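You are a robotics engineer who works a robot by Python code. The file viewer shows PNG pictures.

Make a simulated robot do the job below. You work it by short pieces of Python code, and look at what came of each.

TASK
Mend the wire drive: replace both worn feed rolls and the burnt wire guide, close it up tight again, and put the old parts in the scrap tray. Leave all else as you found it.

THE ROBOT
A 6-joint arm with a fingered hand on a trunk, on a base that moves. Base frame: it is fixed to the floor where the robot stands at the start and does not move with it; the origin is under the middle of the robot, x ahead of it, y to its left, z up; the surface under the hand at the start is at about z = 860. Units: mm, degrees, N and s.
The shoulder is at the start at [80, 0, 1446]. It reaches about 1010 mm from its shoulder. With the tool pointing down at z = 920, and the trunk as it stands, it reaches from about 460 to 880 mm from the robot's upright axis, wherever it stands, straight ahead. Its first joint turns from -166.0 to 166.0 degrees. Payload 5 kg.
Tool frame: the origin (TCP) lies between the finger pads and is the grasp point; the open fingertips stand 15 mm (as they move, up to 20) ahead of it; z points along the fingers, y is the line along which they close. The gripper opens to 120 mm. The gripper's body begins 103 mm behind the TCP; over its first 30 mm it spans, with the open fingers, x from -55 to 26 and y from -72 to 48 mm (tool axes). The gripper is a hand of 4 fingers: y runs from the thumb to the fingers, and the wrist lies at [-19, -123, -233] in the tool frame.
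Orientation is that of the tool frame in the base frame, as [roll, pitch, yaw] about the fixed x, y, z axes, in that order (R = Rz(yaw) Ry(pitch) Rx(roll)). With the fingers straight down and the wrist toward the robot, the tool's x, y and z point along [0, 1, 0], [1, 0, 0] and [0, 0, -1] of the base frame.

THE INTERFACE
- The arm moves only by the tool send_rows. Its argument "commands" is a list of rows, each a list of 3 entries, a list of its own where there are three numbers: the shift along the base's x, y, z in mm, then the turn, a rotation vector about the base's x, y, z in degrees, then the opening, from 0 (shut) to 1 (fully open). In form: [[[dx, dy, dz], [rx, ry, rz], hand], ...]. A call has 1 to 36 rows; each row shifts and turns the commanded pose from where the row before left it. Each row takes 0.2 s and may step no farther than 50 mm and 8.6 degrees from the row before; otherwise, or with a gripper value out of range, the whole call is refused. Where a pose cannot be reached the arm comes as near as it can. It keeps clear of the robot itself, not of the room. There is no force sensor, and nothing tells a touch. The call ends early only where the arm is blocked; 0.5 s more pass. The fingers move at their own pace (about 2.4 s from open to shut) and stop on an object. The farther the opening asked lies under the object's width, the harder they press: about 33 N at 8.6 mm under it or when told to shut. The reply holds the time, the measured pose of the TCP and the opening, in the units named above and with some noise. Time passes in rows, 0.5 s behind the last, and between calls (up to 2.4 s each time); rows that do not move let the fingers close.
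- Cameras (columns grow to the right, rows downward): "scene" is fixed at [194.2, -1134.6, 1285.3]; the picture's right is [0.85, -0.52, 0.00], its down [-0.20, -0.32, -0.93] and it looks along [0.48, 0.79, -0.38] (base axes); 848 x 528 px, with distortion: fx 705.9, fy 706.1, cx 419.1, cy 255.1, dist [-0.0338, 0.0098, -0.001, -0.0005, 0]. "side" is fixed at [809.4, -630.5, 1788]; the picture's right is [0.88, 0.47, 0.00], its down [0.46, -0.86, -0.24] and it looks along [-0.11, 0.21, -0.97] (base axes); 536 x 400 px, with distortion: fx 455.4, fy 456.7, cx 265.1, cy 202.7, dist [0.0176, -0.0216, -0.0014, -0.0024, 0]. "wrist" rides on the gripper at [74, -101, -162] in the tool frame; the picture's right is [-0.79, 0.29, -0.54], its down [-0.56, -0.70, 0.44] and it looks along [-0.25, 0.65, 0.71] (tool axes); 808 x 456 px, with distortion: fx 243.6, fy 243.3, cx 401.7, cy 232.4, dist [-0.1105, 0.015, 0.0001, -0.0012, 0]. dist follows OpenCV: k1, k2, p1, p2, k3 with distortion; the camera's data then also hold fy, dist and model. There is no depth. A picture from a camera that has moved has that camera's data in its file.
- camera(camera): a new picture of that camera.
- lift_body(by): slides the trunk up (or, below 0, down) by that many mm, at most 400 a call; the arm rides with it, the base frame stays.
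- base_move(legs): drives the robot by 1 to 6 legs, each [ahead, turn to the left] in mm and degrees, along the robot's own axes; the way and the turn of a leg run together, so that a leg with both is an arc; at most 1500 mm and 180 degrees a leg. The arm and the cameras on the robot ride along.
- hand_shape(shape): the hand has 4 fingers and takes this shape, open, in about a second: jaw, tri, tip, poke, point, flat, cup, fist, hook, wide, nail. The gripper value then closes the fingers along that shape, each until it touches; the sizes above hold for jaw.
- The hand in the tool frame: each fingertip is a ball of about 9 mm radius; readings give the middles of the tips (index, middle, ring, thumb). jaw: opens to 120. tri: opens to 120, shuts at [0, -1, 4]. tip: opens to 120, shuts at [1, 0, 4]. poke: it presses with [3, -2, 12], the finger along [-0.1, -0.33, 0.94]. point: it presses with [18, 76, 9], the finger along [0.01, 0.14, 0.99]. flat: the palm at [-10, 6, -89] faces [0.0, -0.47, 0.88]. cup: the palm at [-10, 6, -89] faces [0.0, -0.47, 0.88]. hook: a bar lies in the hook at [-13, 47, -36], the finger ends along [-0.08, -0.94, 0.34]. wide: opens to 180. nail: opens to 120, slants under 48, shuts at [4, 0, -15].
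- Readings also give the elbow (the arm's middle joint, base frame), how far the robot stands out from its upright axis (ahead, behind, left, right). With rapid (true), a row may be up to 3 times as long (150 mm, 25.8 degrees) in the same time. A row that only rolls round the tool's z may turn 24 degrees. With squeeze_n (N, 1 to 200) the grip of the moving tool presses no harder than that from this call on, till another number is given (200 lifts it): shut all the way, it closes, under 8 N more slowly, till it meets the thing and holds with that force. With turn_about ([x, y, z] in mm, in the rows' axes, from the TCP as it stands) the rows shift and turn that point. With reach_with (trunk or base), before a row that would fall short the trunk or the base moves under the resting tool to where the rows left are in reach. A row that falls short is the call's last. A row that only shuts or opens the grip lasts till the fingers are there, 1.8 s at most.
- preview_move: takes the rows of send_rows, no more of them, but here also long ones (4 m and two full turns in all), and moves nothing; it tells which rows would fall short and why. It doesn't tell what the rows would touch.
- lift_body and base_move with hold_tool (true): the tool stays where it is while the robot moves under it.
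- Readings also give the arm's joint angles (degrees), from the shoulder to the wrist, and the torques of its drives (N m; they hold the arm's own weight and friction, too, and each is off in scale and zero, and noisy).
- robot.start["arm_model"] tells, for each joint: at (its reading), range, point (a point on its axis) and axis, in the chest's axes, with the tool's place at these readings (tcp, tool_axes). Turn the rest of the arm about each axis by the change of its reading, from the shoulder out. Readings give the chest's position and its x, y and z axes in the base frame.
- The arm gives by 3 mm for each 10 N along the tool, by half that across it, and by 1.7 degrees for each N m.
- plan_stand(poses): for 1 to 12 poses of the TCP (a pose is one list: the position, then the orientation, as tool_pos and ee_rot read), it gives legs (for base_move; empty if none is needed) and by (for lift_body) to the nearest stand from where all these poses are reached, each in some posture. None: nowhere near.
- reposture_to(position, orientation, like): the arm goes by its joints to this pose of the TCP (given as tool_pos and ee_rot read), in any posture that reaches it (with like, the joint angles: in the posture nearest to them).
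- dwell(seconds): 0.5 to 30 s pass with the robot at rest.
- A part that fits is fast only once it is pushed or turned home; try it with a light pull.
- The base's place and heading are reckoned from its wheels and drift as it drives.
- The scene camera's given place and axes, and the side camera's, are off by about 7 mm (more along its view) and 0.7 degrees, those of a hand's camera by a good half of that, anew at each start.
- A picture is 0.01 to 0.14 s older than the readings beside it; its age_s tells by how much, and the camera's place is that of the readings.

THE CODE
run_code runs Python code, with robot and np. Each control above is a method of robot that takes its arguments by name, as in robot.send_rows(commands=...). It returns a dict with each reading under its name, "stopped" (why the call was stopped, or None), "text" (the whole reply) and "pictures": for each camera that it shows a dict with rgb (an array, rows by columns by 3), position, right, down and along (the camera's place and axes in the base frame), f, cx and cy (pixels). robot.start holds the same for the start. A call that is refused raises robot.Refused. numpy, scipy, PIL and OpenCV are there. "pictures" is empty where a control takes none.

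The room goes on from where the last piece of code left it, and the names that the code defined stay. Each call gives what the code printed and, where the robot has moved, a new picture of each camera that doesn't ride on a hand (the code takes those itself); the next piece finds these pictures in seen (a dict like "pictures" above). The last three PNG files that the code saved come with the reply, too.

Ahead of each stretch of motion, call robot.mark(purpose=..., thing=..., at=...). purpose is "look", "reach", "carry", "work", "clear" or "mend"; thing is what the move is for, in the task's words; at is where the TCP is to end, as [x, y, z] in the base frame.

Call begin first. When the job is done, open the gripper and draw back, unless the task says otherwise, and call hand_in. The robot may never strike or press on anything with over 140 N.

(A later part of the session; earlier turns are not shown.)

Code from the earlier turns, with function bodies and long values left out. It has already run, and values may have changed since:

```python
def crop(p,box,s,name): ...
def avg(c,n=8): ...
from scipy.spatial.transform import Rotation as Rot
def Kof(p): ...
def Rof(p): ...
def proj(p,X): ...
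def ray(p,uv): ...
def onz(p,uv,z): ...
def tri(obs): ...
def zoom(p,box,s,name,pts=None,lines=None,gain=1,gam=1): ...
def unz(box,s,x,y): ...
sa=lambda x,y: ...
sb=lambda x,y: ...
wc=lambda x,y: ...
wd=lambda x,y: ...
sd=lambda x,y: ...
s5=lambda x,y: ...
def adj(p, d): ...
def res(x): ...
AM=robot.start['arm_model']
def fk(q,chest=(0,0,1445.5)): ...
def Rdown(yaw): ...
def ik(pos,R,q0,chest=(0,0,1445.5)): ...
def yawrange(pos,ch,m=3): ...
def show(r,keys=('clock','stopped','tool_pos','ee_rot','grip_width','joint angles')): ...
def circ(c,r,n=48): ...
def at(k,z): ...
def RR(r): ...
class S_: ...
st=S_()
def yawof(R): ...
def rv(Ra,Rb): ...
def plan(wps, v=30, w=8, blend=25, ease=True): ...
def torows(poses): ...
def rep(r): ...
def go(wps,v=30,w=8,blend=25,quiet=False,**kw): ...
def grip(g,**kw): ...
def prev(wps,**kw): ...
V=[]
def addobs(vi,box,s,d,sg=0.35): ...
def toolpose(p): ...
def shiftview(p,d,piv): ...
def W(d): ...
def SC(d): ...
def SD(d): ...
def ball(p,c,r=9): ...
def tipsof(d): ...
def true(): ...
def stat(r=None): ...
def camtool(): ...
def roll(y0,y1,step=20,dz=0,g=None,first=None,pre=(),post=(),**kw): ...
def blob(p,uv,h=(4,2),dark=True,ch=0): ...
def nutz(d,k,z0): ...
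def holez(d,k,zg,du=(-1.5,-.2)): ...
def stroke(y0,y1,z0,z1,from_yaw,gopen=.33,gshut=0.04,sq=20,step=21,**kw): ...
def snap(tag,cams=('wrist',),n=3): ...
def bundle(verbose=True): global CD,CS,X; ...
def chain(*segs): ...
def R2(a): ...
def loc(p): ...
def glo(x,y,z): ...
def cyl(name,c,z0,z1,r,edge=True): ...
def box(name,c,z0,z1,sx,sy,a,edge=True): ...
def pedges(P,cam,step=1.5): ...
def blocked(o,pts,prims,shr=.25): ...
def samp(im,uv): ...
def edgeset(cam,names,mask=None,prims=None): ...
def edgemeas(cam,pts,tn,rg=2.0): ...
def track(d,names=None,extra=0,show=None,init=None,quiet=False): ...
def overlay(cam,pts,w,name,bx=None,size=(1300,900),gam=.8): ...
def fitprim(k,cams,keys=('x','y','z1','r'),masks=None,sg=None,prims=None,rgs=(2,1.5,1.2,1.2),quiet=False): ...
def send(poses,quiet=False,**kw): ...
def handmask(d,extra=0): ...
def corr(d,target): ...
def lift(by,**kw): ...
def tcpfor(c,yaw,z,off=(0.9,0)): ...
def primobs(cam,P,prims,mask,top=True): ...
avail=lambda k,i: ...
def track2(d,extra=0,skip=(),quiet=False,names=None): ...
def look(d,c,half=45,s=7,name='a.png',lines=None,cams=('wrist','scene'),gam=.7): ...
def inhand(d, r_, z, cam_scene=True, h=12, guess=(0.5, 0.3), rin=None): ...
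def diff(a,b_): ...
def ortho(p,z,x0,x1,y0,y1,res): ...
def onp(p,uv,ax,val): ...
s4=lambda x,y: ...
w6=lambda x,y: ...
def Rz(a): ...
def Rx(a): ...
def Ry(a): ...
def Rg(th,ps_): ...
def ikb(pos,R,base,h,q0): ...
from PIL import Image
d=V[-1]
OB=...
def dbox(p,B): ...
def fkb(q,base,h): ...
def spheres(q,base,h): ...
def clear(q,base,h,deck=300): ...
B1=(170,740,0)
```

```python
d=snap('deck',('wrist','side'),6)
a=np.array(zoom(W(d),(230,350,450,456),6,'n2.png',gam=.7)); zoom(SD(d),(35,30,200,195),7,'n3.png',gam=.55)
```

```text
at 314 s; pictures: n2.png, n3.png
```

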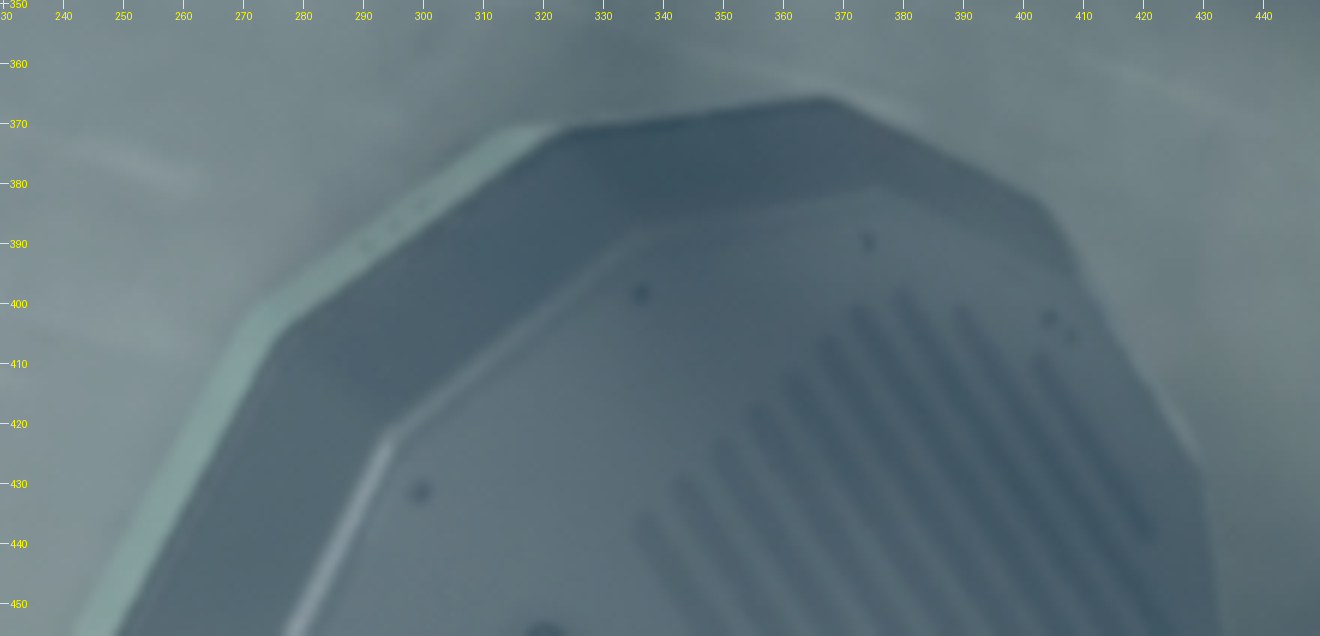

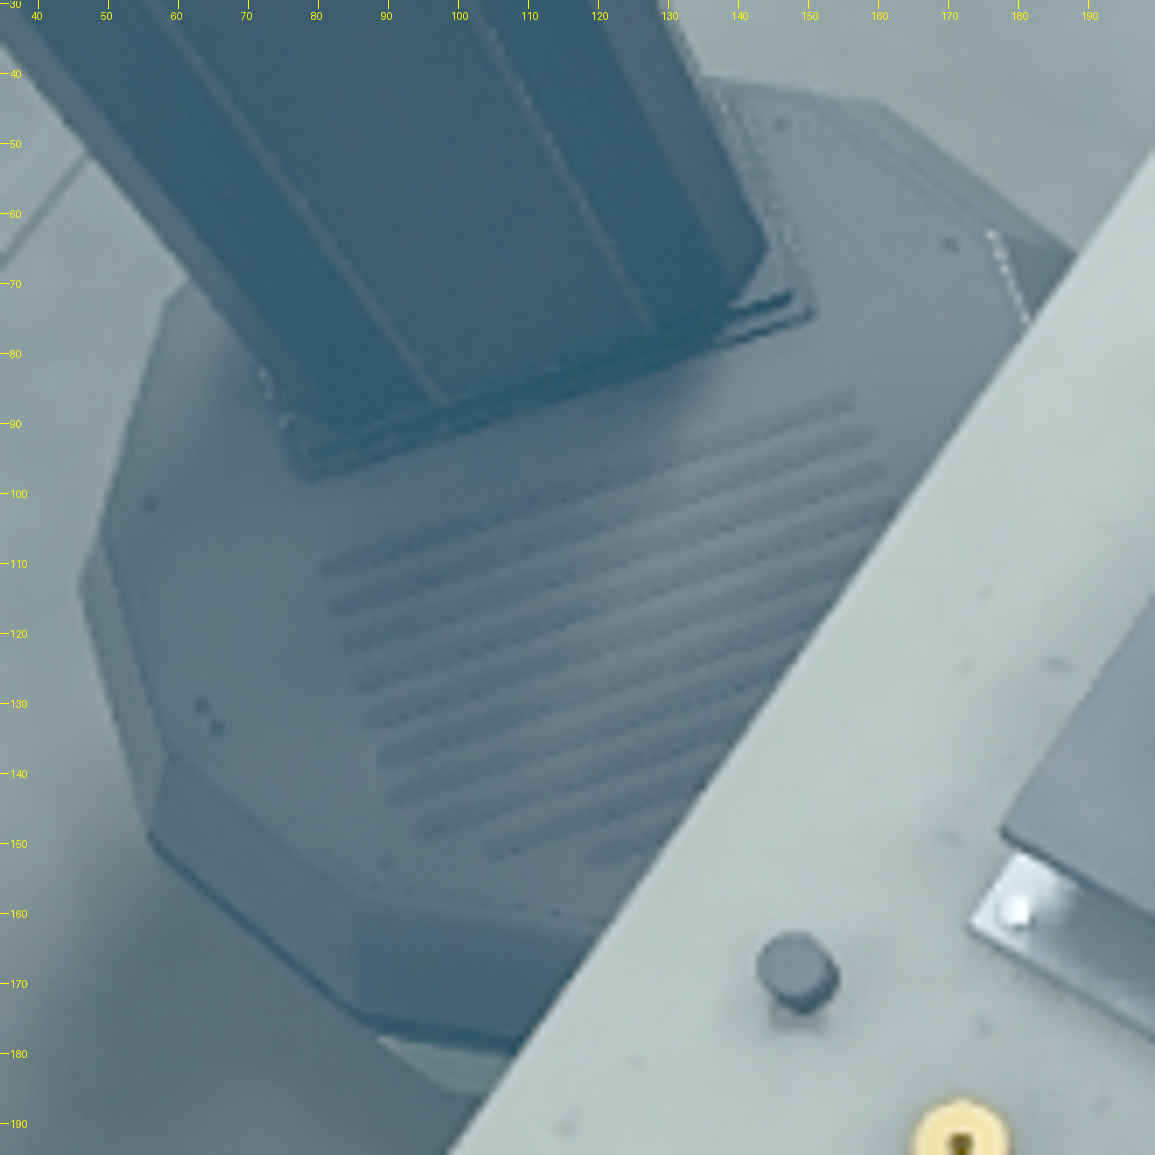

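```python
Bn=(-9.1,-208,-41.5); Rb=Rz(Bn[2]); tl=lambda p:Rb.T@(p-np.array([Bn[0],Bn[1],0]))
for z in (150,200,250,300):
    print(z,[tl(onz(SD(d),uv,z))[:2].round() for uv in [(56,101.5),(170,64.5),(63.3,130.3),(89.5,152.6),(79,98),(151,74.5)]],[tl(onz(W(d),uv,z))[:2].round() for uv in [(299.6,431.5),(336.3,398.4),(374.3,389.6),(404.5,402.5)]])
```

```text
150 [array([-134., -242.]), array([-135.,  220.]), array([  -9., -246.]), array([ 112., -178.]), array([-118., -155.]), array([-119.,  136.])] [array([-60., 184.]), array([ 74., 189.]), array([194., 126.]), array([263.,  12.])]
200 [array([-103., -228.]), array([-104.,  219.]), array([  18., -232.]), array([ 135., -166.]), array([ -88., -144.]), array([-89., 138.])] [array([-64., 199.]), array([ 62., 204.]), array([175., 144.]), array([240.,  37.])]
250 [array([ -72., -214.]), array([-73., 219.]), array([  46., -218.]), array([ 159., -154.]), array([ -57., -133.]), array([-58., 141.])] [array([-68., 214.]), array([ 50., 219.]), array([157., 162.]), array([218.,  62.])]
300 [array([ -41., -200.]), array([-41., 219.]), array([  73., -204.]), array([ 183., -142.]), array([ -26., -122.]), array([-27., 143.])] [array([-72., 229.]), array([ 39., 233.]), array([138., 181.]), array([195.,  87.])]
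at 314 s; pictures: none, as the robot has not moved
```

```python
def sync(r,g=None):
    st.last=r; st.p=np.array(r['tool_pos'],float); st.R=RR(r)
    if g is not None: st.g=g
B0=np.array(st.last['robot x, y, heading']); q_before=st.last['joint angles']
robot.mark(purpose='mend',thing='dropped new feed roll',at=[180,1173,845])
r=robot.base_move(legs=[[0,129.4],[802,0],[232,-87.9]]); print(r['text']); sync(r)
d=snap('fl0',('wrist','scene'),3)
Image.fromarray(d['wrist']['rgb']).resize((1616,912),Image.LANCZOS).save('n4.png')
```

```text
clock: 329.5
tool_pos: [138.6, 1189.2, 846.3]
ee_rot: [-179.8, 0.0, 122.4]
grip_width: 53.2
shape: tip
fingertips: [[0.6, 35.8, 5.1], [-11.4, -4.3, -55.9], [-32.6, -8.5, -65.7], [-0.4, -37.4, 2.3]]
joint angles: [-114.7, 1.6, 0.0, 88.8, -36.6, -86.2, 84.1]
joint torques: [3.01, 16.11, -2.33, 9.17, -1.04, -0.29, 0.0]
elbow: [194.1, 798.8, 1115.9]
trunk travel left (down, up): [-801.0, 39.0]
robot x, y, heading: [132.2, 753.8, 0.9]
stands out: [296.0, 296.0, 484.0, 338.0]
chest position: [134.6, 751.7, 1522.4]
chest axes: [[0.9999, 0.0137, 0.0005], [-0.0137, 0.9999, -0.0001], [-0.0005, 0.0001, 1.0]]
cut short: leg 3
at 330 s; pictures: scene, side, n4.png
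```

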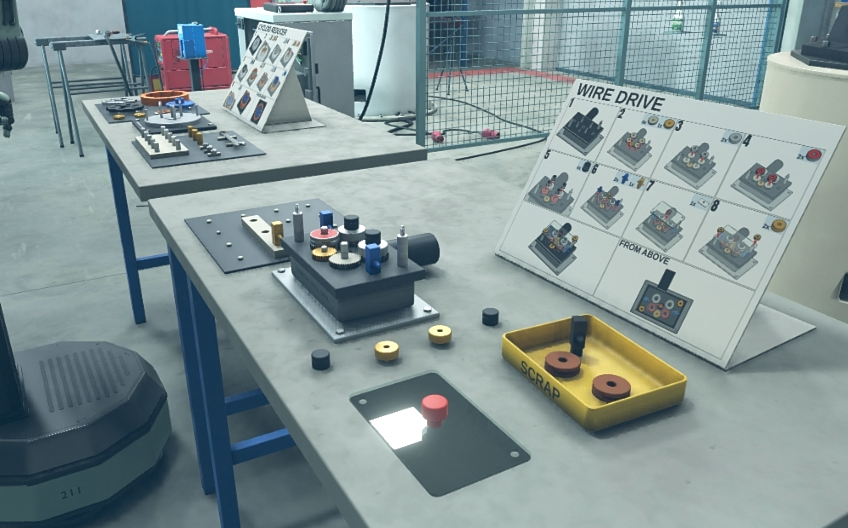

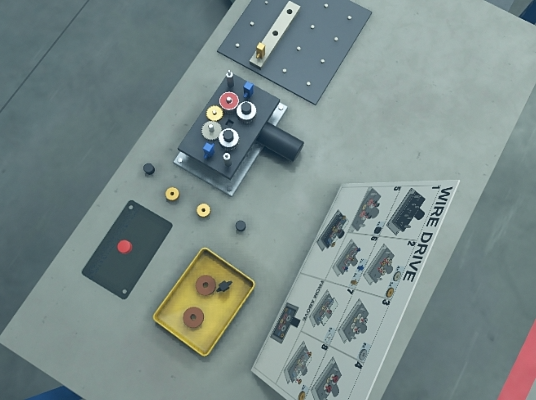

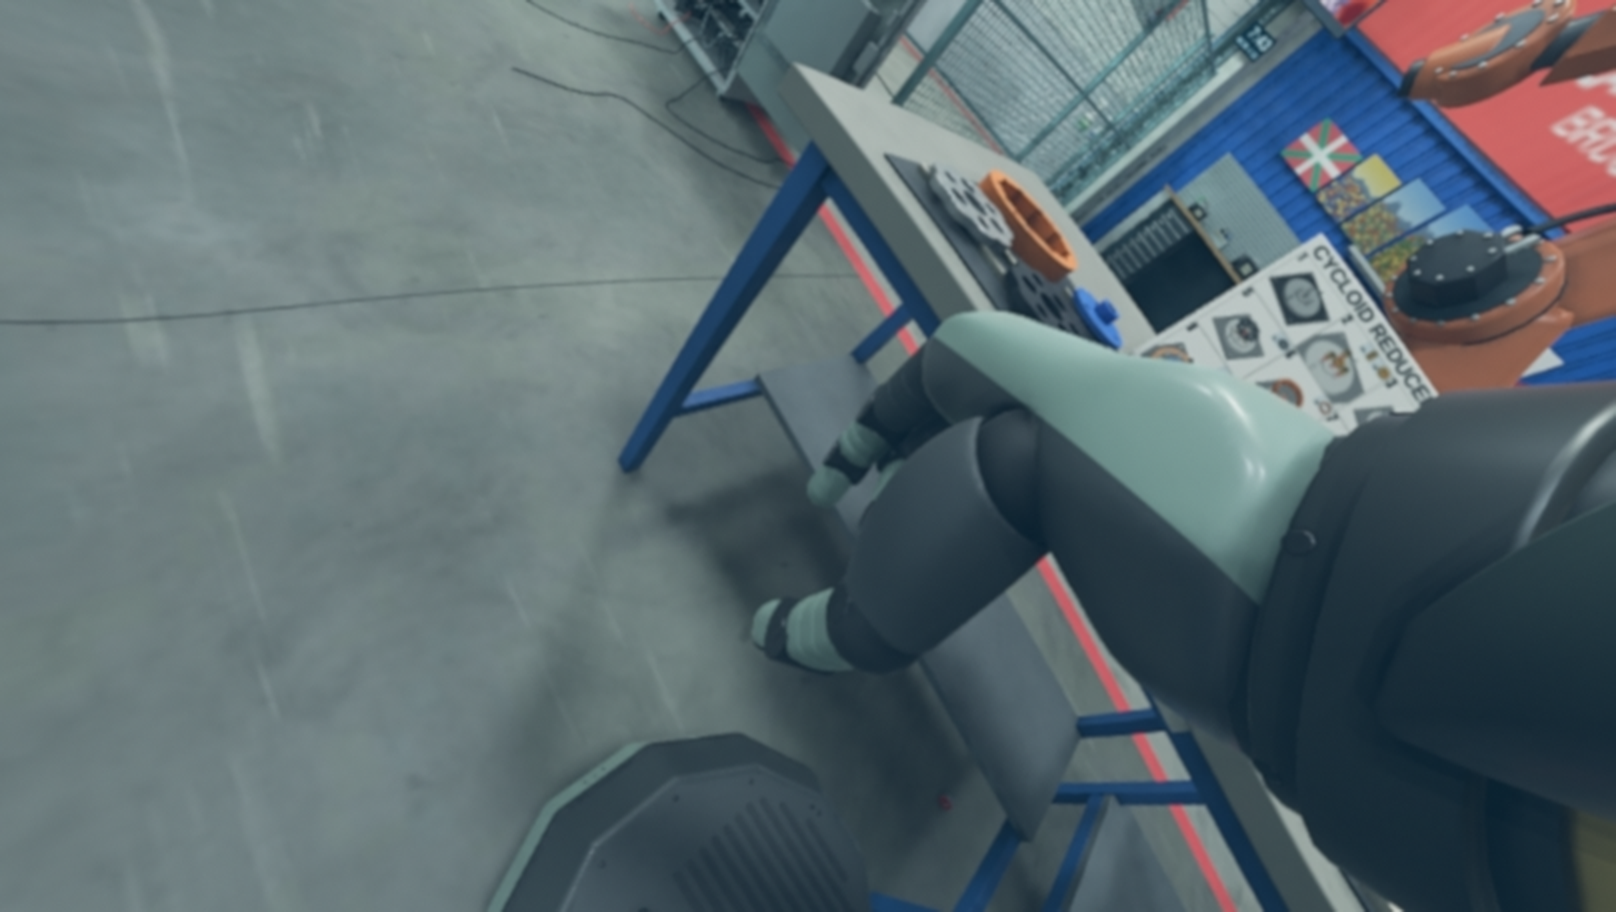

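```python
print(r['stopped'])
zoom(W(d),(430,350,560,456),9,'n5.png',gam=.6)
zoom(W(d),(290,160,440,260),8,'n6.png',gam=.6)
```

```text
None
at 330 s; pictures: n5.png, n6.png
```

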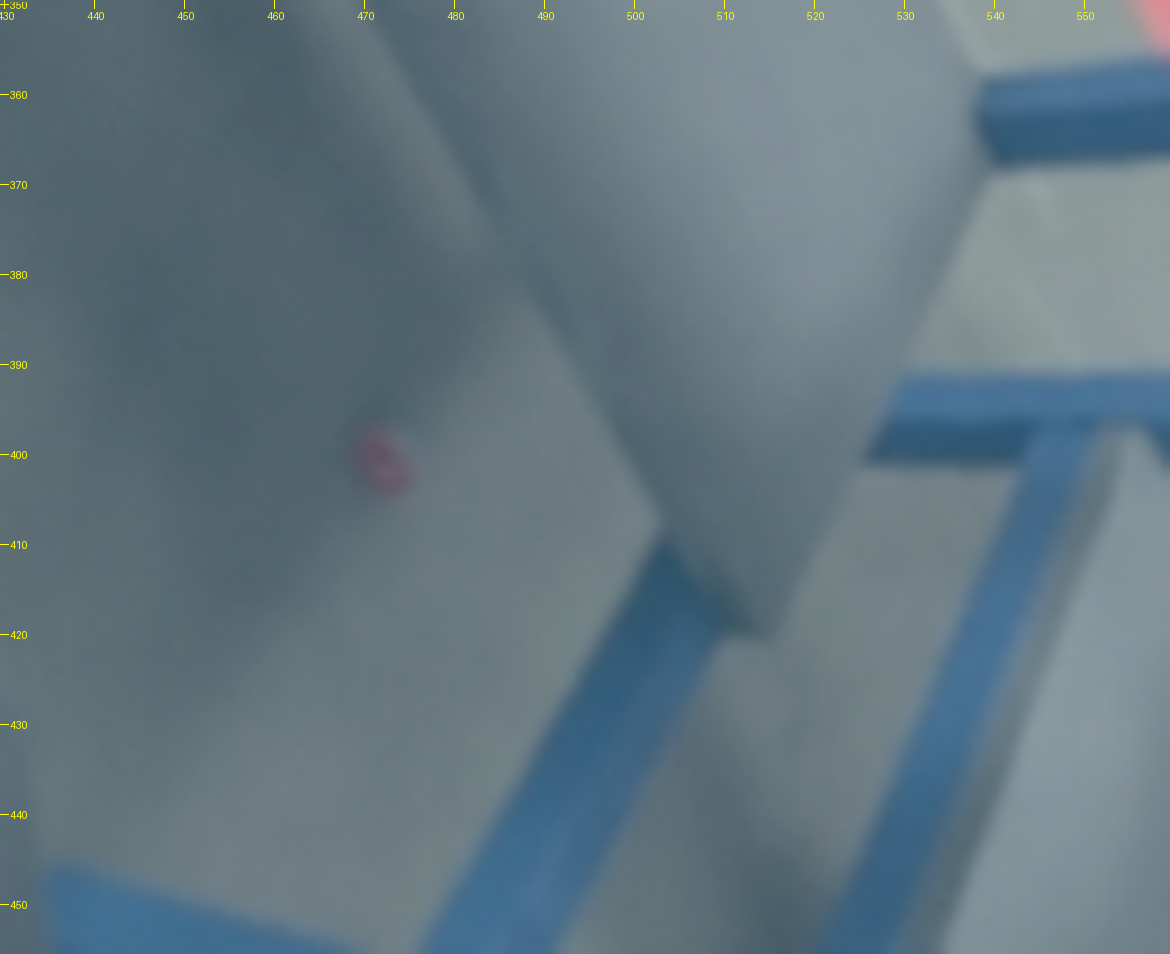

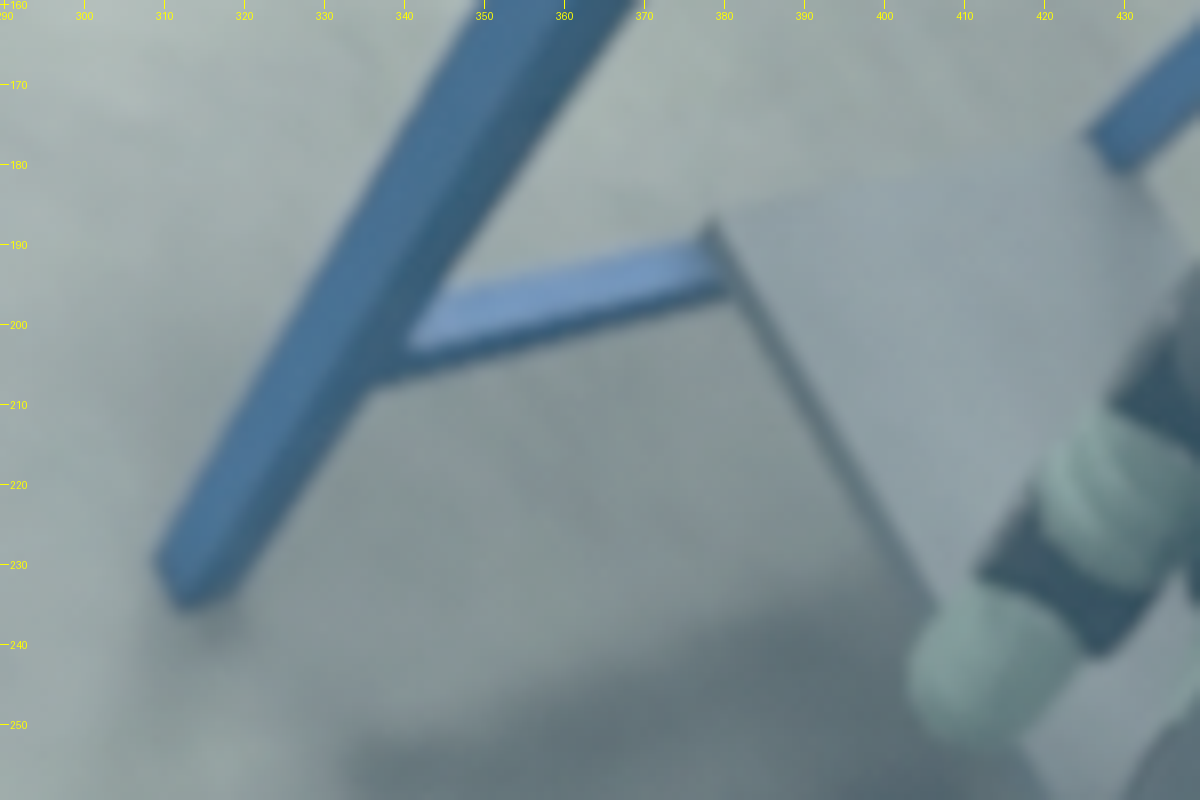

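```python
cw=W(d)
print('roll',onz(cw,(472,400.8),20))
print('near leg foot',onz(cw,(435,445.5),0),'far leg foot',onz(cw,(313,236),0))
for z in (240,260,280): print(z,'shelf corners',onz(cw,(515,420.5),z),onz(cw,(378.5,186.5),z),'low edge',onz(cw,(503.5,408.5),z),onz(cw,(381,197),z))
print('rail/leg junction',onp(cw,(340.5,203),1,1500), onp(cw,(336,208),1,1500))
d0=[v for v in V if v['tag']=='deck'][0]; c0=W(d0)
print('old: roll',onz(c0,(255,198.3),20),'leg',onz(c0,(214,264.5),0))
print('bench corner',onz(cw,(398,31),861))
L=[]
for k,(lo,hi) in OB.items():
    for a in (0,1):
        for b_ in (0,1):
            for ax in range(3):
                p=np.array(lo,float); o=[i for i in range(3) if i!=ax]; p[o[0]]=(lo,hi)[a][o[0]]; p[o[1]]=(lo,hi)[b_][o[1]]; q=p.copy(); q[ax]=hi[ax]
                P_=p+np.linspace(0,1,30)[:,None]*(q-p); c=(P_-cw['position'])@Rof(cw).T; ok=(c[:,2]>50)&(np.hypot(c[:,0],c[:,1])/c[:,2]<1.7)
                if ok.sum()>1: L.append(proj(cw,P_[ok]))
zoom(cw,(280,0,700,456),2.6,'n7.png',lines=L,gam=.7)
```

```text
roll [760.45 454.62  20.  ]
near leg foot [479.39 465.65   0.  ] far leg foot [ 475.47 1528.92    0.  ]
240 shelf corners [734.61 384.63 240.  ] [ 758.9  1574.59  240.  ] low edge [713.3 469.3 240. ] [ 737.97 1520.87  240.  ]
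260 shelf corners [715.7  405.63 260.  ] [ 739.36 1564.65  260.  ] low edge [694.95 488.09 260.  ] [ 718.97 1512.32  260.  ]
280 shelf corners [696.79 426.63 280.  ] [ 719.82 1554.7   280.  ] low edge [676.59 506.89 280.  ] [ 699.98 1503.77  280.  ]
rail/leg junction [ 468.4  1500.    332.79] [ 462.54 1500.    301.32]
old: roll [800.27 417.51  20.  ] leg [483.47 413.66   0.  ]
bench corner [ 421.64 1591.42  861.  ]
at 330 s; pictures: n7.png
```

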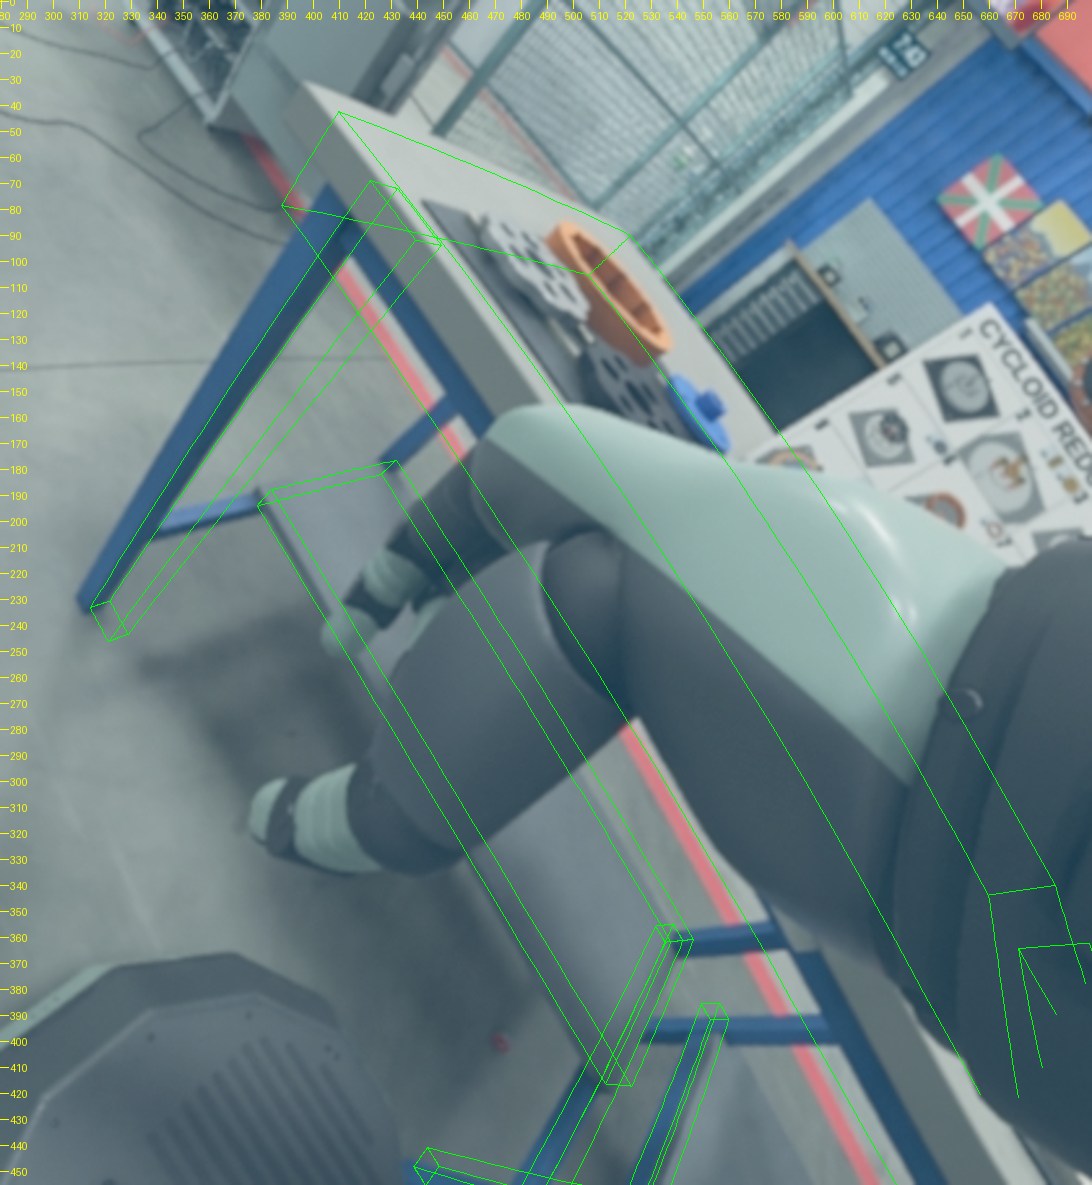

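```python
OB={'ntop':((400,390,775),(1150,1600,861)),'nleg':((440,420,0),(495,470,826)),'nleg2':((470,1515,0),(530,1570,826)),'nrail':((440,420,215),(1100,470,262)),'nshelf':((705,405,235),(1100,1570,285)),
    'otop':((400,-930,775),(1150,300,861)),'oleg':((440,225,0),(490,275,826))}
def clear(q,base,h,deck=250):
    out={}
    for c,r,nm in spheres(q,base,h):
        ds={k:dbox(c,B)-r for k,B in OB.items()}; ds['floor']=c[2]-r
        rr=np.hypot(c[0]-base[0],c[1]-base[1])
        ds['deck']=min(np.hypot(max(0,rr-245),max(0,c[2]-deck)),np.hypot(max(0,rr-305),max(0,c[2]-195)))-r
        l=Rz(base[2]).T@(c-[base[0],base[1],0]); ds['col']=dbox(l,((-250,-135,0),(-60,135,1700)))-r
        for k,v in ds.items():
            if v<out.get(k,(1e9,))[0]: out[k]=(round(v),nm)
    return sorted(out.items(),key=lambda x:x[1][0])[:4]
B1=(134.6,751.7,0.8); H1=762; cR=np.array([760,455,20.])
for nm,p,R in [('grasp',cR+[0,0,2],Rg(50,10)),('grasp',cR+[0,0,2],Rg(50,-10)),('grasp',cR+[0,0,2],Rg(55,20)),('pre',cR+[-8,50,35],Rg(50,10)),('pre2',cR+[-40,160,50],Rg(52,10))]:
    q,e,pts=ikb(p,R,B1,H1,[24,14,0,57,-40,-16,-18]); print(nm,q.round(),round(e,1),pts[3],pts[5],clear(q,B1,H1))
for q1 in (-100,-80,-60,-40,-20,-10,0,10):
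    q=[q1,2,0,72,-45,-35,-15]
    p,R,pts=fkb(q,B1,H1); print(q,p,R[:,2],pts[5],clear(q,B1,H1))
```

```text
grasp [ 22.  15.   0.  47. -72. -13.  15.] 0.0 [346.79 700.89 378.7 ] [610.08 597.08 186.61] [('floor', (9, 'tip')), ('deck', (29, 'fore')), ('nshelf', (40, 'hand')), ('nrail', (59, 'hand'))]
grasp [ 15.  25.   0.  31. -84. -35.  44.] 0.0 [416.54 702.58 410.16] [667.7  639.76 186.63] [('nshelf', (6, 'fore')), ('floor', (9, 'tip')), ('col', (70, 'upper')), ('nrail', (71, 'hand'))]
grasp [  26.   13.    0.   47. -140.   -3.   74.] 0.0 [333.56 697.74 374.82] [583.   581.73 171.58] [('floor', (10, 'tip')), ('deck', (15, 'fore')), ('nrail', (60, 'hand')), ('nshelf', (62, 'hand'))]
pre [ 16.   7.   0.  64. -52. -22.  -3.] 0.0 [302.79 728.89 363.56] [602.09 647.1  219.61] [('deck', (11, 'fore')), ('nshelf', (19, 'hand')), ('floor', (42, 'tip')), ('col', (70, 'upper'))]
pre2 [ -1.  -0.   0.  75. -61. -38.  11.] 0.0 [251.28 754.   354.84] [569.1  762.64 228.72] [('deck', (-9, 'fore')), ('nshelf', (29, 'hand')), ('floor', (58, 'tip')), ('col', (70, 'upper'))]
[-100, 2, 0, 72, -45, -35, -15] [ 243.02 1278.13   41.82] [ 0.73  0.3  -0.62] [ 145.46 1115.31  225.5 ] [('deck', (-28, 'fore')), ('floor', (22, 'tip')), ('col', (53, 'fore')), ('ntop', (116, 'upper'))]
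[-80, 2, 0, 72, -45, -35, -15] [ 420.92 1236.73   41.85] [ 0.79  0.03 -0.62] [ 273.55 1117.09  225.51] [('deck', (-24, 'fore')), ('floor', (22, 'tip')), ('col', (70, 'upper')), ('ntop', (116, 'upper'))]
[-60, 2, 0, 72, -45, -35, -15] [ 573.94 1136.98   41.88] [ 0.75 -0.24 -0.62] [ 394.52 1074.95  225.53] [('deck', (-10, 'fore')), ('floor', (22, 'tip')), ('col', (70, 'upper')), ('ntop', (116, 'upper'))]
[-40, 2, 0, 72, -45, -35, -15] [683.61 990.91  41.92] [ 0.62 -0.48 -0.62] [493.79 993.99 225.56] [('deck', (-9, 'fore')), ('floor', (22, 'tip')), ('col', (70, 'upper')), ('nshelf', (89, 'hand'))]
[-20, 2, 0, 72, -45, -35, -15] [736.71 816.14  41.96] [ 0.42 -0.67 -0.62] [559.37 883.95 225.58] [('deck', (-6, 'fore')), ('floor', (22, 'tip')), ('nshelf', (46, 'hand')), ('col', (70, 'upper'))]
[-10, 2, 0, 72, -45, -35, -15] [739.75 724.51  41.98] [ 0.3  -0.73 -0.62] [576.87 822.08 225.6 ] [('deck', (-5, 'fore')), ('floor', (22, 'tip')), ('nshelf', (35, 'hand')), ('col', (70, 'upper'))]
[0, 2, 0, 72, -45, -35, -15] [726.83 633.75  42.  ] [ 0.17 -0.77 -0.62] [583.37 758.12 225.61] [('deck', (-5, 'fore')), ('floor', (22, 'tip')), ('nshelf', (34, 'hand')), ('col', (70, 'upper'))]
[10, 2, 0, 72, -45, -35, -15] [698.35 546.6   42.01] [ 0.03 -0.79 -0.62] [578.66 693.99 225.62] [('deck', (-5, 'fore')), ('floor', (22, 'tip')), ('nshelf', (42, 'hand')), ('col', (70, 'upper'))]
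at 330 s; pictures: none, as the robot has not moved
```

```python
H1=778; qn=np.array(st.last['joint angles'])
for h in (1500,1200,1000,900,H1): print(h,clear(qn,B1,h))
def jinterp(qs,n=200):
    qs=np.array(qs,float); s=np.r_[0,np.cumsum(np.linalg.norm(np.diff(qs,axis=0)*[1,1,0,1,.5,.5,.5],axis=1))]
    from scipy.interpolate import PchipInterpolator
    return PchipInterpolator(s/s[-1],qs)(np.linspace(0,1,n))
qg=ikb(cR+[0,0,2],Rg(47,5),B1,H1,[22,15,0,47,-72,-13,15]); print(qg[0].round(),qg[1],clear(qg[0],B1,H1))
qp=ikb(cR+[-5,45,35],Rg(47,5),B1,H1,[22,15,0,47,-72,-13,15]); print(qp[0].round(),clear(qp[0],B1,H1))
ql=ikb(cR+[-35,140,65],Rg(47,5),B1,H1,[22,15,0,47,-72,-13,15]); print(ql[0].round(),clear(ql[0],B1,H1))
QS=jinterp([qn,[-60,3,0,85,-48,-62,48],ql[0]])
for q in QS[::18]:
    p,R,pts=fkb(q,B1,H1); print(q.round(),p.round(),pts[5].round(),clear(q,B1,H1))
```

```text
1500 [('col', (12, 'fore')), ('ntop', (211, 'hand')), ('nleg2', (420, 'tip')), ('nleg', (426, 'fore'))]
1200 [('col', (12, 'fore')), ('ntop', (138, 'upper')), ('deck', (310, 'tip')), ('nleg', (339, 'upper'))]
1000 [('col', (12, 'fore')), ('ntop', (124, 'upper')), ('deck', (158, 'tip')), ('floor', (310, 'tip'))]
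900 [('col', (12, 'fore')), ('deck', (104, 'tip')), ('ntop', (119, 'upper')), ('floor', (210, 'tip'))]
778 [('col', (12, 'fore')), ('deck', (41, 'fore')), ('floor', (88, 'tip')), ('ntop', (115, 'upper'))]
[ 21.  19.   0.  40. -79. -16.  28.] 9.289157740780107e-12 [('floor', (9, 'tip')), ('nshelf', (28, 'hand')), ('nrail', (55, 'hand')), ('deck', (58, 'fore'))]
[ 16.  11.   0.  58. -56. -25.   6.] [('nshelf', (8, 'hand')), ('deck', (35, 'fore')), ('floor', (42, 'tip')), ('nrail', (67, 'hand'))]
[  3.   2.   0.  75. -53. -39.   8.] [('nshelf', (3, 'hand')), ('deck', (17, 'fore')), ('col', (70, 'upper')), ('floor', (72, 'tip'))]
[-115.    2.    0.   89.  -37.  -86.   84.] [ 139. 1187.  102.] [  47. 1105.  336.] [('col', (12, 'fore')), ('deck', (41, 'fore')), ('floor', (88, 'tip')), ('ntop', (115, 'upper'))]
[-104.    2.    0.   88.  -39.  -81.   77.] [ 223. 1215.  110.] [ 113. 1133.  336.] [('col', (42, 'fore')), ('deck', (43, 'fore')), ('floor', (94, 'tip')), ('ntop', (115, 'upper'))]
[-94.   2.   0.  88. -42. -76.  70.] [ 313. 1224.  118.] [ 185. 1148.  335.] [('deck', (43, 'fore')), ('col', (70, 'fore')), ('floor', (99, 'tip')), ('ntop', (115, 'upper'))]
[-83.   3.   0.  87. -44. -72.  63.] [ 405. 1212.  123.] [ 258. 1148.  333.] [('deck', (45, 'fore')), ('col', (70, 'upper')), ('floor', (103, 'tip')), ('ntop', (115, 'upper'))]
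[-72.   3.   0.  86. -46. -67.  56.] [ 494. 1180.  127.] [ 330. 1134.  329.] [('deck', (44, 'fore')), ('col', (70, 'upper')), ('floor', (105, 'tip')), ('ntop', (115, 'upper'))]
[-62.   3.   0.  85. -48. -63.  49.] [ 574. 1130.  128.] [ 398. 1107.  324.] [('deck', (42, 'fore')), ('col', (70, 'upper')), ('floor', (106, 'tip')), ('nshelf', (109, 'hand'))]
[-51.   3.   0.  84. -49. -59.  42.] [ 643. 1063.  128.] [ 459. 1066.  317.] [('deck', (40, 'fore')), ('nshelf', (44, 'hand')), ('col', (70, 'upper')), ('floor', (105, 'tip'))]
[-41.   3.   0.  83. -50. -54.  35.] [698. 982. 124.] [ 511. 1014.  309.] [('nshelf', (-4, 'hand')), ('deck', (38, 'fore')), ('col', (70, 'upper')), ('floor', (103, 'tip'))]
[-30.   3.   0.  81. -51. -51.  29.] [735. 891. 119.] [552. 953. 298.] [('nshelf', (-19, 'hand')), ('deck', (35, 'fore')), ('col', (70, 'upper')), ('floor', (98, 'tip'))]
[-19.   3.   0.  79. -52. -47.  22.] [753. 794. 110.] [579. 886. 287.] [('nshelf', (-26, 'hand')), ('deck', (31, 'fore')), ('col', (70, 'upper')), ('floor', (92, 'tip'))]
[ -9.   2.   0.  77. -53. -43.  15.] [750. 695.  99.] [592. 815. 273.] [('nshelf', (-17, 'hand')), ('deck', (25, 'fore')), ('col', (70, 'upper')), ('floor', (84, 'tip'))]
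[  2.   2.   0.  75. -53. -40.   8.] [727. 600.  86.] [589. 745. 259.] [('nshelf', (2, 'hand')), ('deck', (17, 'fore')), ('col', (70, 'upper')), ('floor', (73, 'tip'))]
at 330 s; pictures: none, as the robot has not moved
```

```python
def IK(p,R,q0=[10,5,0,70,-55,-35,8]):
    q,e,_=ikb(p,R,B1,H1,q0); assert e<.5,e; return q
for p,R in [((560,1060,130),Rg(35,30)),((640,900,110),Rg(45,8)),((675,760,90),Rg(48,-3)),((700,600,70),Rg(50,-2)),(cR+[-12,45,28],Rg(50,2)),(cR+[0,0,2],Rg(50,5))]:
    q=IK(p,R); print(p,q.round(),clear(q,B1,H1))
qs=[qn,IK((560,1060,130),Rg(35,30)),IK((640,900,110),Rg(45,8)),IK((675,760,90),Rg(48,-3)),IK((700,600,70),Rg(50,-2))]
QS=jinterp(qs)
for q in QS[::14]:
    p,R,pts=fkb(q,B1,H1); print(q.round(),p.round(),pts[5].round(),clear(q,B1,H1)[:3])
```

```text
(560, 1060, 130) [-62.   2.   0.  88. -47. -75.  27.] [('deck', (44, 'fore')), ('col', (70, 'upper')), ('ntop', (115, 'upper')), ('floor', (117, 'tip'))]
(640, 900, 110) [-44.   4.   0.  78. -56. -77.  32.] [('deck', (31, 'fore')), ('nshelf', (42, 'hand')), ('col', (70, 'upper')), ('floor', (97, 'tip'))]
(675, 760, 90) [-26.   4.   0.  73. -60. -70.  31.] [('deck', (21, 'fore')), ('nshelf', (25, 'hand')), ('col', (70, 'upper')), ('floor', (77, 'tip'))]
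(700, 600, 70) [ -2.   2.   0.  70. -64. -47.  22.] [('deck', (8, 'fore')), ('nshelf', (27, 'hand')), ('floor', (57, 'tip')), ('col', (70, 'upper'))]
[748. 500.  48.] [ 14.  12.   0.  54. -69. -28.  21.] [('nshelf', (18, 'hand')), ('deck', (33, 'fore')), ('floor', (35, 'tip')), ('col', (70, 'upper'))]
[760. 455.  22.] [ 20.  19.   0.  37. -93. -18.  41.] [('floor', (9, 'tip')), ('nshelf', (34, 'hand')), ('deck', (59, 'fore')), ('nrail', (64, 'hand'))]
[-115.    2.    0.   89.  -37.  -86.   84.] [ 139. 1187.  102.] [  47. 1105.  336.] [('col', (12, 'fore')), ('deck', (41, 'fore')), ('floor', (88, 'tip'))]
[-107.    2.    0.   89.  -37.  -83.   69.] [ 199. 1196.  102.] [  97. 1125.  336.] [('col', (36, 'fore')), ('deck', (42, 'fore')), ('floor', (88, 'tip'))]
[-99.   2.   0.  89. -38. -80.  56.] [ 264. 1196.  104.] [ 150. 1138.  335.] [('deck', (42, 'fore')), ('col', (56, 'fore')), ('floor', (90, 'tip'))]
[-91.   2.   0.  89. -39. -78.  45.] [ 332. 1187.  108.] [ 204. 1143.  335.] [('deck', (42, 'fore')), ('col', (70, 'upper')), ('floor', (95, 'tip'))]
[-83.   2.   0.  89. -41. -76.  37.] [ 400. 1167.  114.] [ 257. 1141.  335.] [('deck', (44, 'fore')), ('col', (70, 'upper')), ('floor', (100, 'tip'))]
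[-75.   2.   0.  88. -43. -75.  31.] [ 464. 1136.  120.] [ 309. 1132.  334.] [('deck', (45, 'fore')), ('col', (70, 'upper')), ('floor', (106, 'tip'))]
[-67.   2.   0.  88. -46. -75.  28.] [ 522. 1095.  126.] [ 360. 1116.  333.] [('deck', (45, 'fore')), ('col', (70, 'upper')), ('floor', (112, 'tip'))]
[-60.   2.   0.  88. -48. -75.  28.] [ 573. 1045.  131.] [ 408. 1094.  330.] [('deck', (44, 'fore')), ('col', (70, 'upper')), ('nshelf', (106, 'hand'))]
[-52.   3.   0.  83. -52. -76.  30.] [613. 980. 122.] [ 453. 1070.  312.] [('deck', (38, 'fore')), ('nshelf', (66, 'hand')), ('col', (70, 'upper'))]
[-45.   4.   0.  78. -56. -77.  32.] [639. 906. 111.] [ 494. 1036.  290.] [('deck', (31, 'fore')), ('nshelf', (43, 'hand')), ('col', (70, 'upper'))]
[-36.   4.   0.  76. -58. -75.  32.] [657. 836. 101.] [529. 989. 274.] [('deck', (26, 'fore')), ('nshelf', (31, 'hand')), ('col', (70, 'upper'))]
[-27.   4.   0.  74. -60. -71.  31.] [673. 772.  92.] [556. 937. 262.] [('deck', (22, 'fore')), ('nshelf', (27, 'hand')), ('col', (70, 'upper'))]
[-19.   3.   0.  72. -61. -66.  30.] [683. 713.  84.] [574. 884. 253.] [('deck', (18, 'fore')), ('nshelf', (22, 'hand')), ('col', (70, 'upper'))]
[-11.   3.   0.  71. -62. -58.  27.] [691. 658.  76.] [583. 832. 244.] [('deck', (13, 'fore')), ('nshelf', (23, 'hand')), ('floor', (64, 'tip'))]
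[ -4.   3.   0.  70. -63. -49.  23.] [698. 610.  71.] [584. 781. 236.] [('deck', (9, 'fore')), ('nshelf', (27, 'hand')), ('floor', (58, 'tip'))]
at 330 s; pictures: none, as the robot has not moved
```

```python
def jposes(QS,base,h,endpose=None,v=38,w=7,g=None):
    # joint path -> rows, with the model's offset at the start blended out
    P=[fkb(q,base,h)[:2] for q in QS]; n=len(P)
    dp0=st.p-P[0][0]; dr0=np.radians(rv(P[0][1],st.R))
    dp1,dr1=(np.zeros(3),np.zeros(3)) if endpose is None else (np.array(endpose[0])-P[-1][0],np.radians(rv(P[-1][1],endpose[1])))
    P=[(p+dp0*(1-t)+dp1*t,Rot.from_rotvec(dr0*(1-t)+dr1*t).as_matrix()@R) for (p,R),t in zip(P,np.linspace(0,1,n))]
    s=np.r_[0,np.cumsum([max(np.linalg.norm(b_[0]-a[0])/v,np.linalg.norm(rv(a[1],b_[1]))/w) for a,b_ in zip(P[:-1],P[1:])])]
    m=int(np.ceil(s[-1]))+1; wt=np.ones(m); wt[0]=.5; wt[-1]=.45; u=np.cumsum(wt)/wt.sum()*s[-1]
    out=[]
    for x in u:
        f=np.interp(x,s,np.arange(n)); i=min(int(f),n-2); f-=i
        out.append((P[i][0]+f*(P[i+1][0]-P[i][0]),Rot.from_rotvec(np.radians(rv(P[i][1],P[i+1][1]))*f).as_matrix()@P[i][1],st.g if g is None else st.g+(g-st.g)*x/s[-1]))
    return out
robot.mark(purpose='mend',thing='dropped new feed roll',at=[640,900,110])
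r=robot.lift_body(by=-400); print(r['stopped'],r['tool_pos'])
if not r['stopped']:
    r=robot.lift_body(by=H1-r['chest position'][2]); print(r['text']); sync(r)
    assert not r['stopped']
    qn=np.array(r['joint angles'])
    QS=jinterp([qn,qs[1],qs[2]])
    send(jposes(QS,B1,H1,((640,900,110),Rg(45,8))))
    print(st.last['joint angles'],st.last['elbow'])
    d=snap('fl1',('wrist',),4)
    Image.fromarray(d['wrist']['rgb']).resize((1616,912),Image.LANCZOS).save('n8.png')
```

```text
None [140.2, 1188.4, 446.7]
clock: 339.5
tool_pos: [140.1, 1187.8, 100.7]
ee_rot: [-179.8, 0.0, 122.4]
grip_width: 53.2
shape: tip
fingertips: [[0.6, 35.8, 5.1], [-11.4, -4.3, -55.9], [-32.6, -8.5, -65.7], [-0.4, -37.4, 2.3]]
joint angles: [-114.6, 1.7, 0.0, 88.9, -36.6, -86.3, 84.1]
joint torques: [3.15, 16.15, -2.82, 9.31, -1.05, -0.25, 0.02]
elbow: [189.8, 799.2, 368.1]
trunk travel left (down, up): [-55.0, 785.0]
robot x, y, heading: [132.1, 753.8, 0.9]
stands out: [296.0, 296.0, 484.0, 338.0]
chest position: [135.1, 752.4, 775.5]
chest axes: [[0.9999, 0.0132, 0.0], [-0.0132, 0.9999, -0.0001], [0.0, 0.0001, 1.0]]
t 343.5 pos [640.2, 898.5, 108.9] err [ 0.2 -1.5 -1.1] rot [179.9, 44.8, 98.0] rerr [ 0.21 -0.04  0.07] w 53.2 chest 775.6
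[-43.6, 3.5, 0.0, 78.8, -56.3, -76.9, 31.7] [260.2, 797.9, 371.0]
at 344 s; pictures: scene, side, n8.png
```

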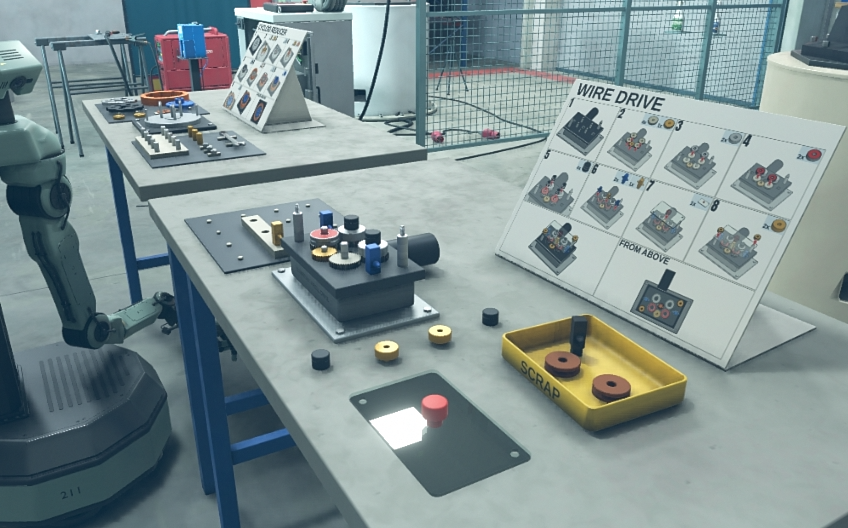

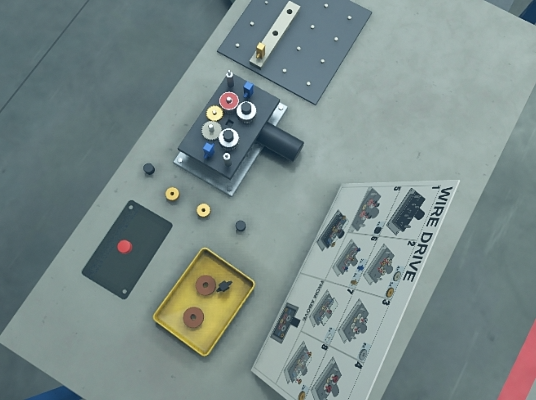

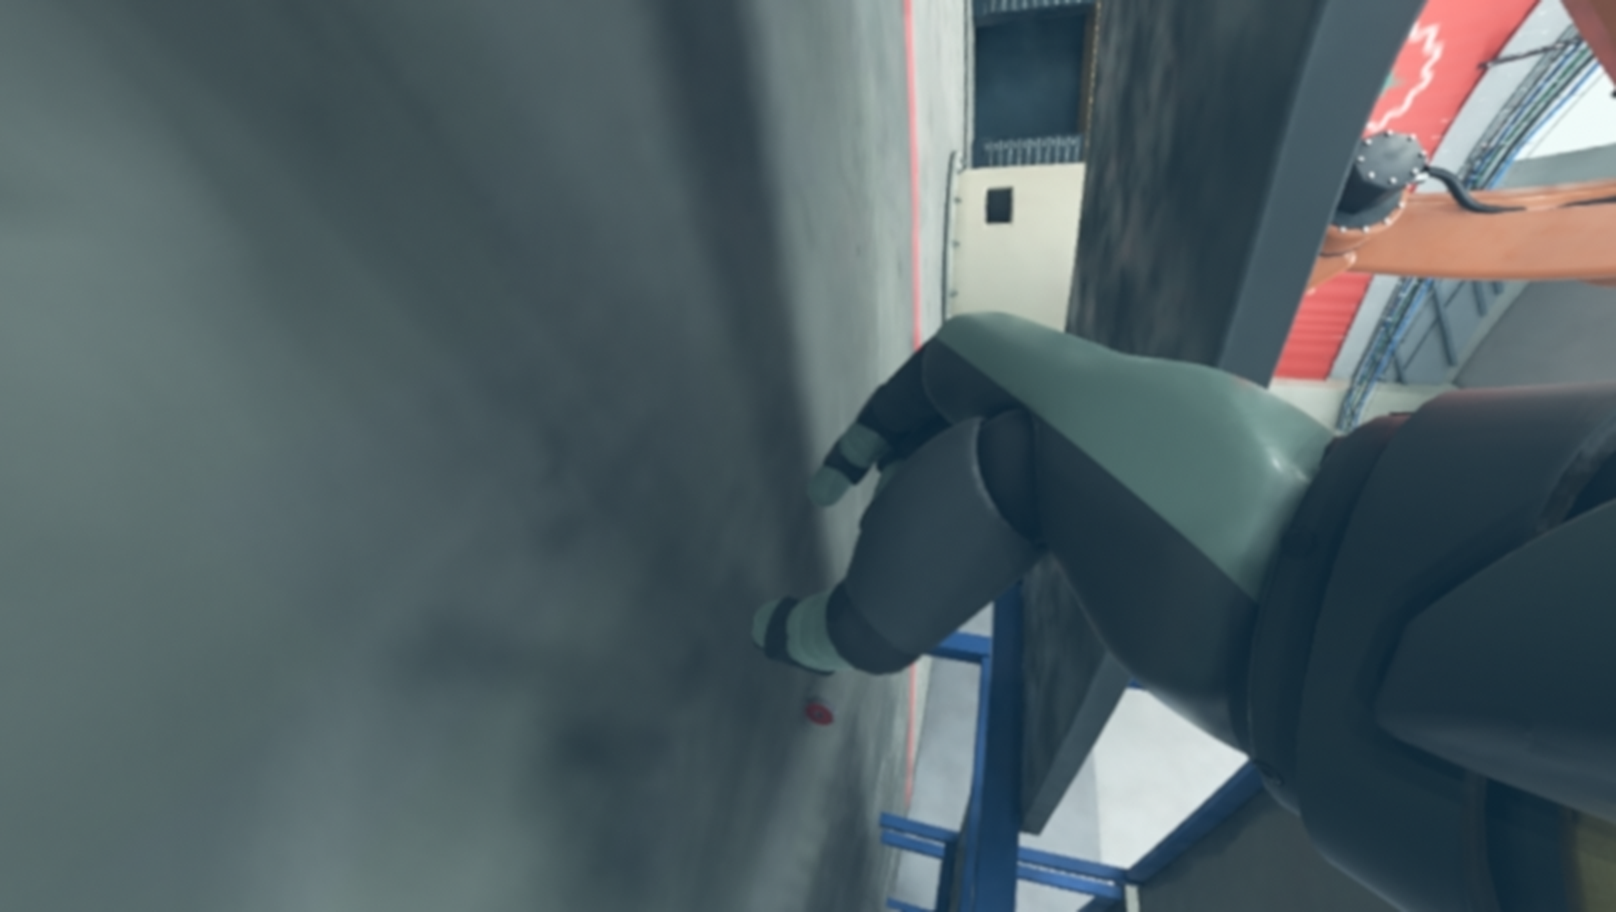

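```python
c1=W(d); cf0=W([v for v in V if v['tag']=='fl0'][0])
zoom(c1,(390,336,430,376),20,'n9.png',gam=.6)
print(onz(c1,(409,356.5),20), tri([(c1,(409,356.5)),(cf0,(472,400.8))]))
print('shelf top corner',tri([(c1,(520,417)),(cf0,(515,420.5))]))
for x in (700,715,730): print(x,[onp(c1,uv,0,x) for uv in [(511.5,414),(555,328),(610,183),(661,3)]],[onp(c1,uv,0,x) for uv in [(520,417),(636,191),(710,3)]])
for y in (445,465): print(y,'rail low',[onp(c1,uv,1,y) for uv in [(494,310),(487,420)]])
```

```text
[763.71 453.37  20.  ] (array([762.13, 454.31,  19.74]), [array([-0.3,  0.4]), array([ 0.2, -0.2])])
shelf top corner (array([694.19, 431.18, 284.49]), [array([-0.3,  0.6]), array([ 0.2, -0.3])])
700 [array([700.  , 423.84, 268.71]), array([700.  , 768.93, 264.68]), array([700.  , 959.69, 260.33]), array([ 700.  , 1065.85,  257.48])] [array([700.  , 416.07, 287.93]), array([700.  , 954.4 , 280.68]), array([ 700.  , 1061.93,  277.77])]
715 [array([715.  , 374.88, 276.33]), array([715.  , 747.03, 271.98]), array([715.  , 952.75, 267.29]), array([ 715.  , 1067.22,  264.22])] [array([715.  , 366.5 , 297.06]), array([715.  , 947.03, 289.23]), array([ 715. , 1063. ,  286.1])]
730 [array([730.  , 325.92, 283.95]), array([730.  , 725.13, 279.28]), array([730.  , 945.8 , 274.25]), array([ 730.  , 1068.6 ,  270.95])] [array([730.  , 316.93, 306.18]), array([730.  , 939.67, 297.79]), array([ 730.  , 1064.06,  294.43])]
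445 rail low [array([951.28, 445.  , 214.52]), array([671.1 , 445.  , 217.24])]
465 rail low [array([936.61, 465.  , 213.09]), array([665.71, 465.  , 215.73])]
at 344 s; pictures: n9.png
```

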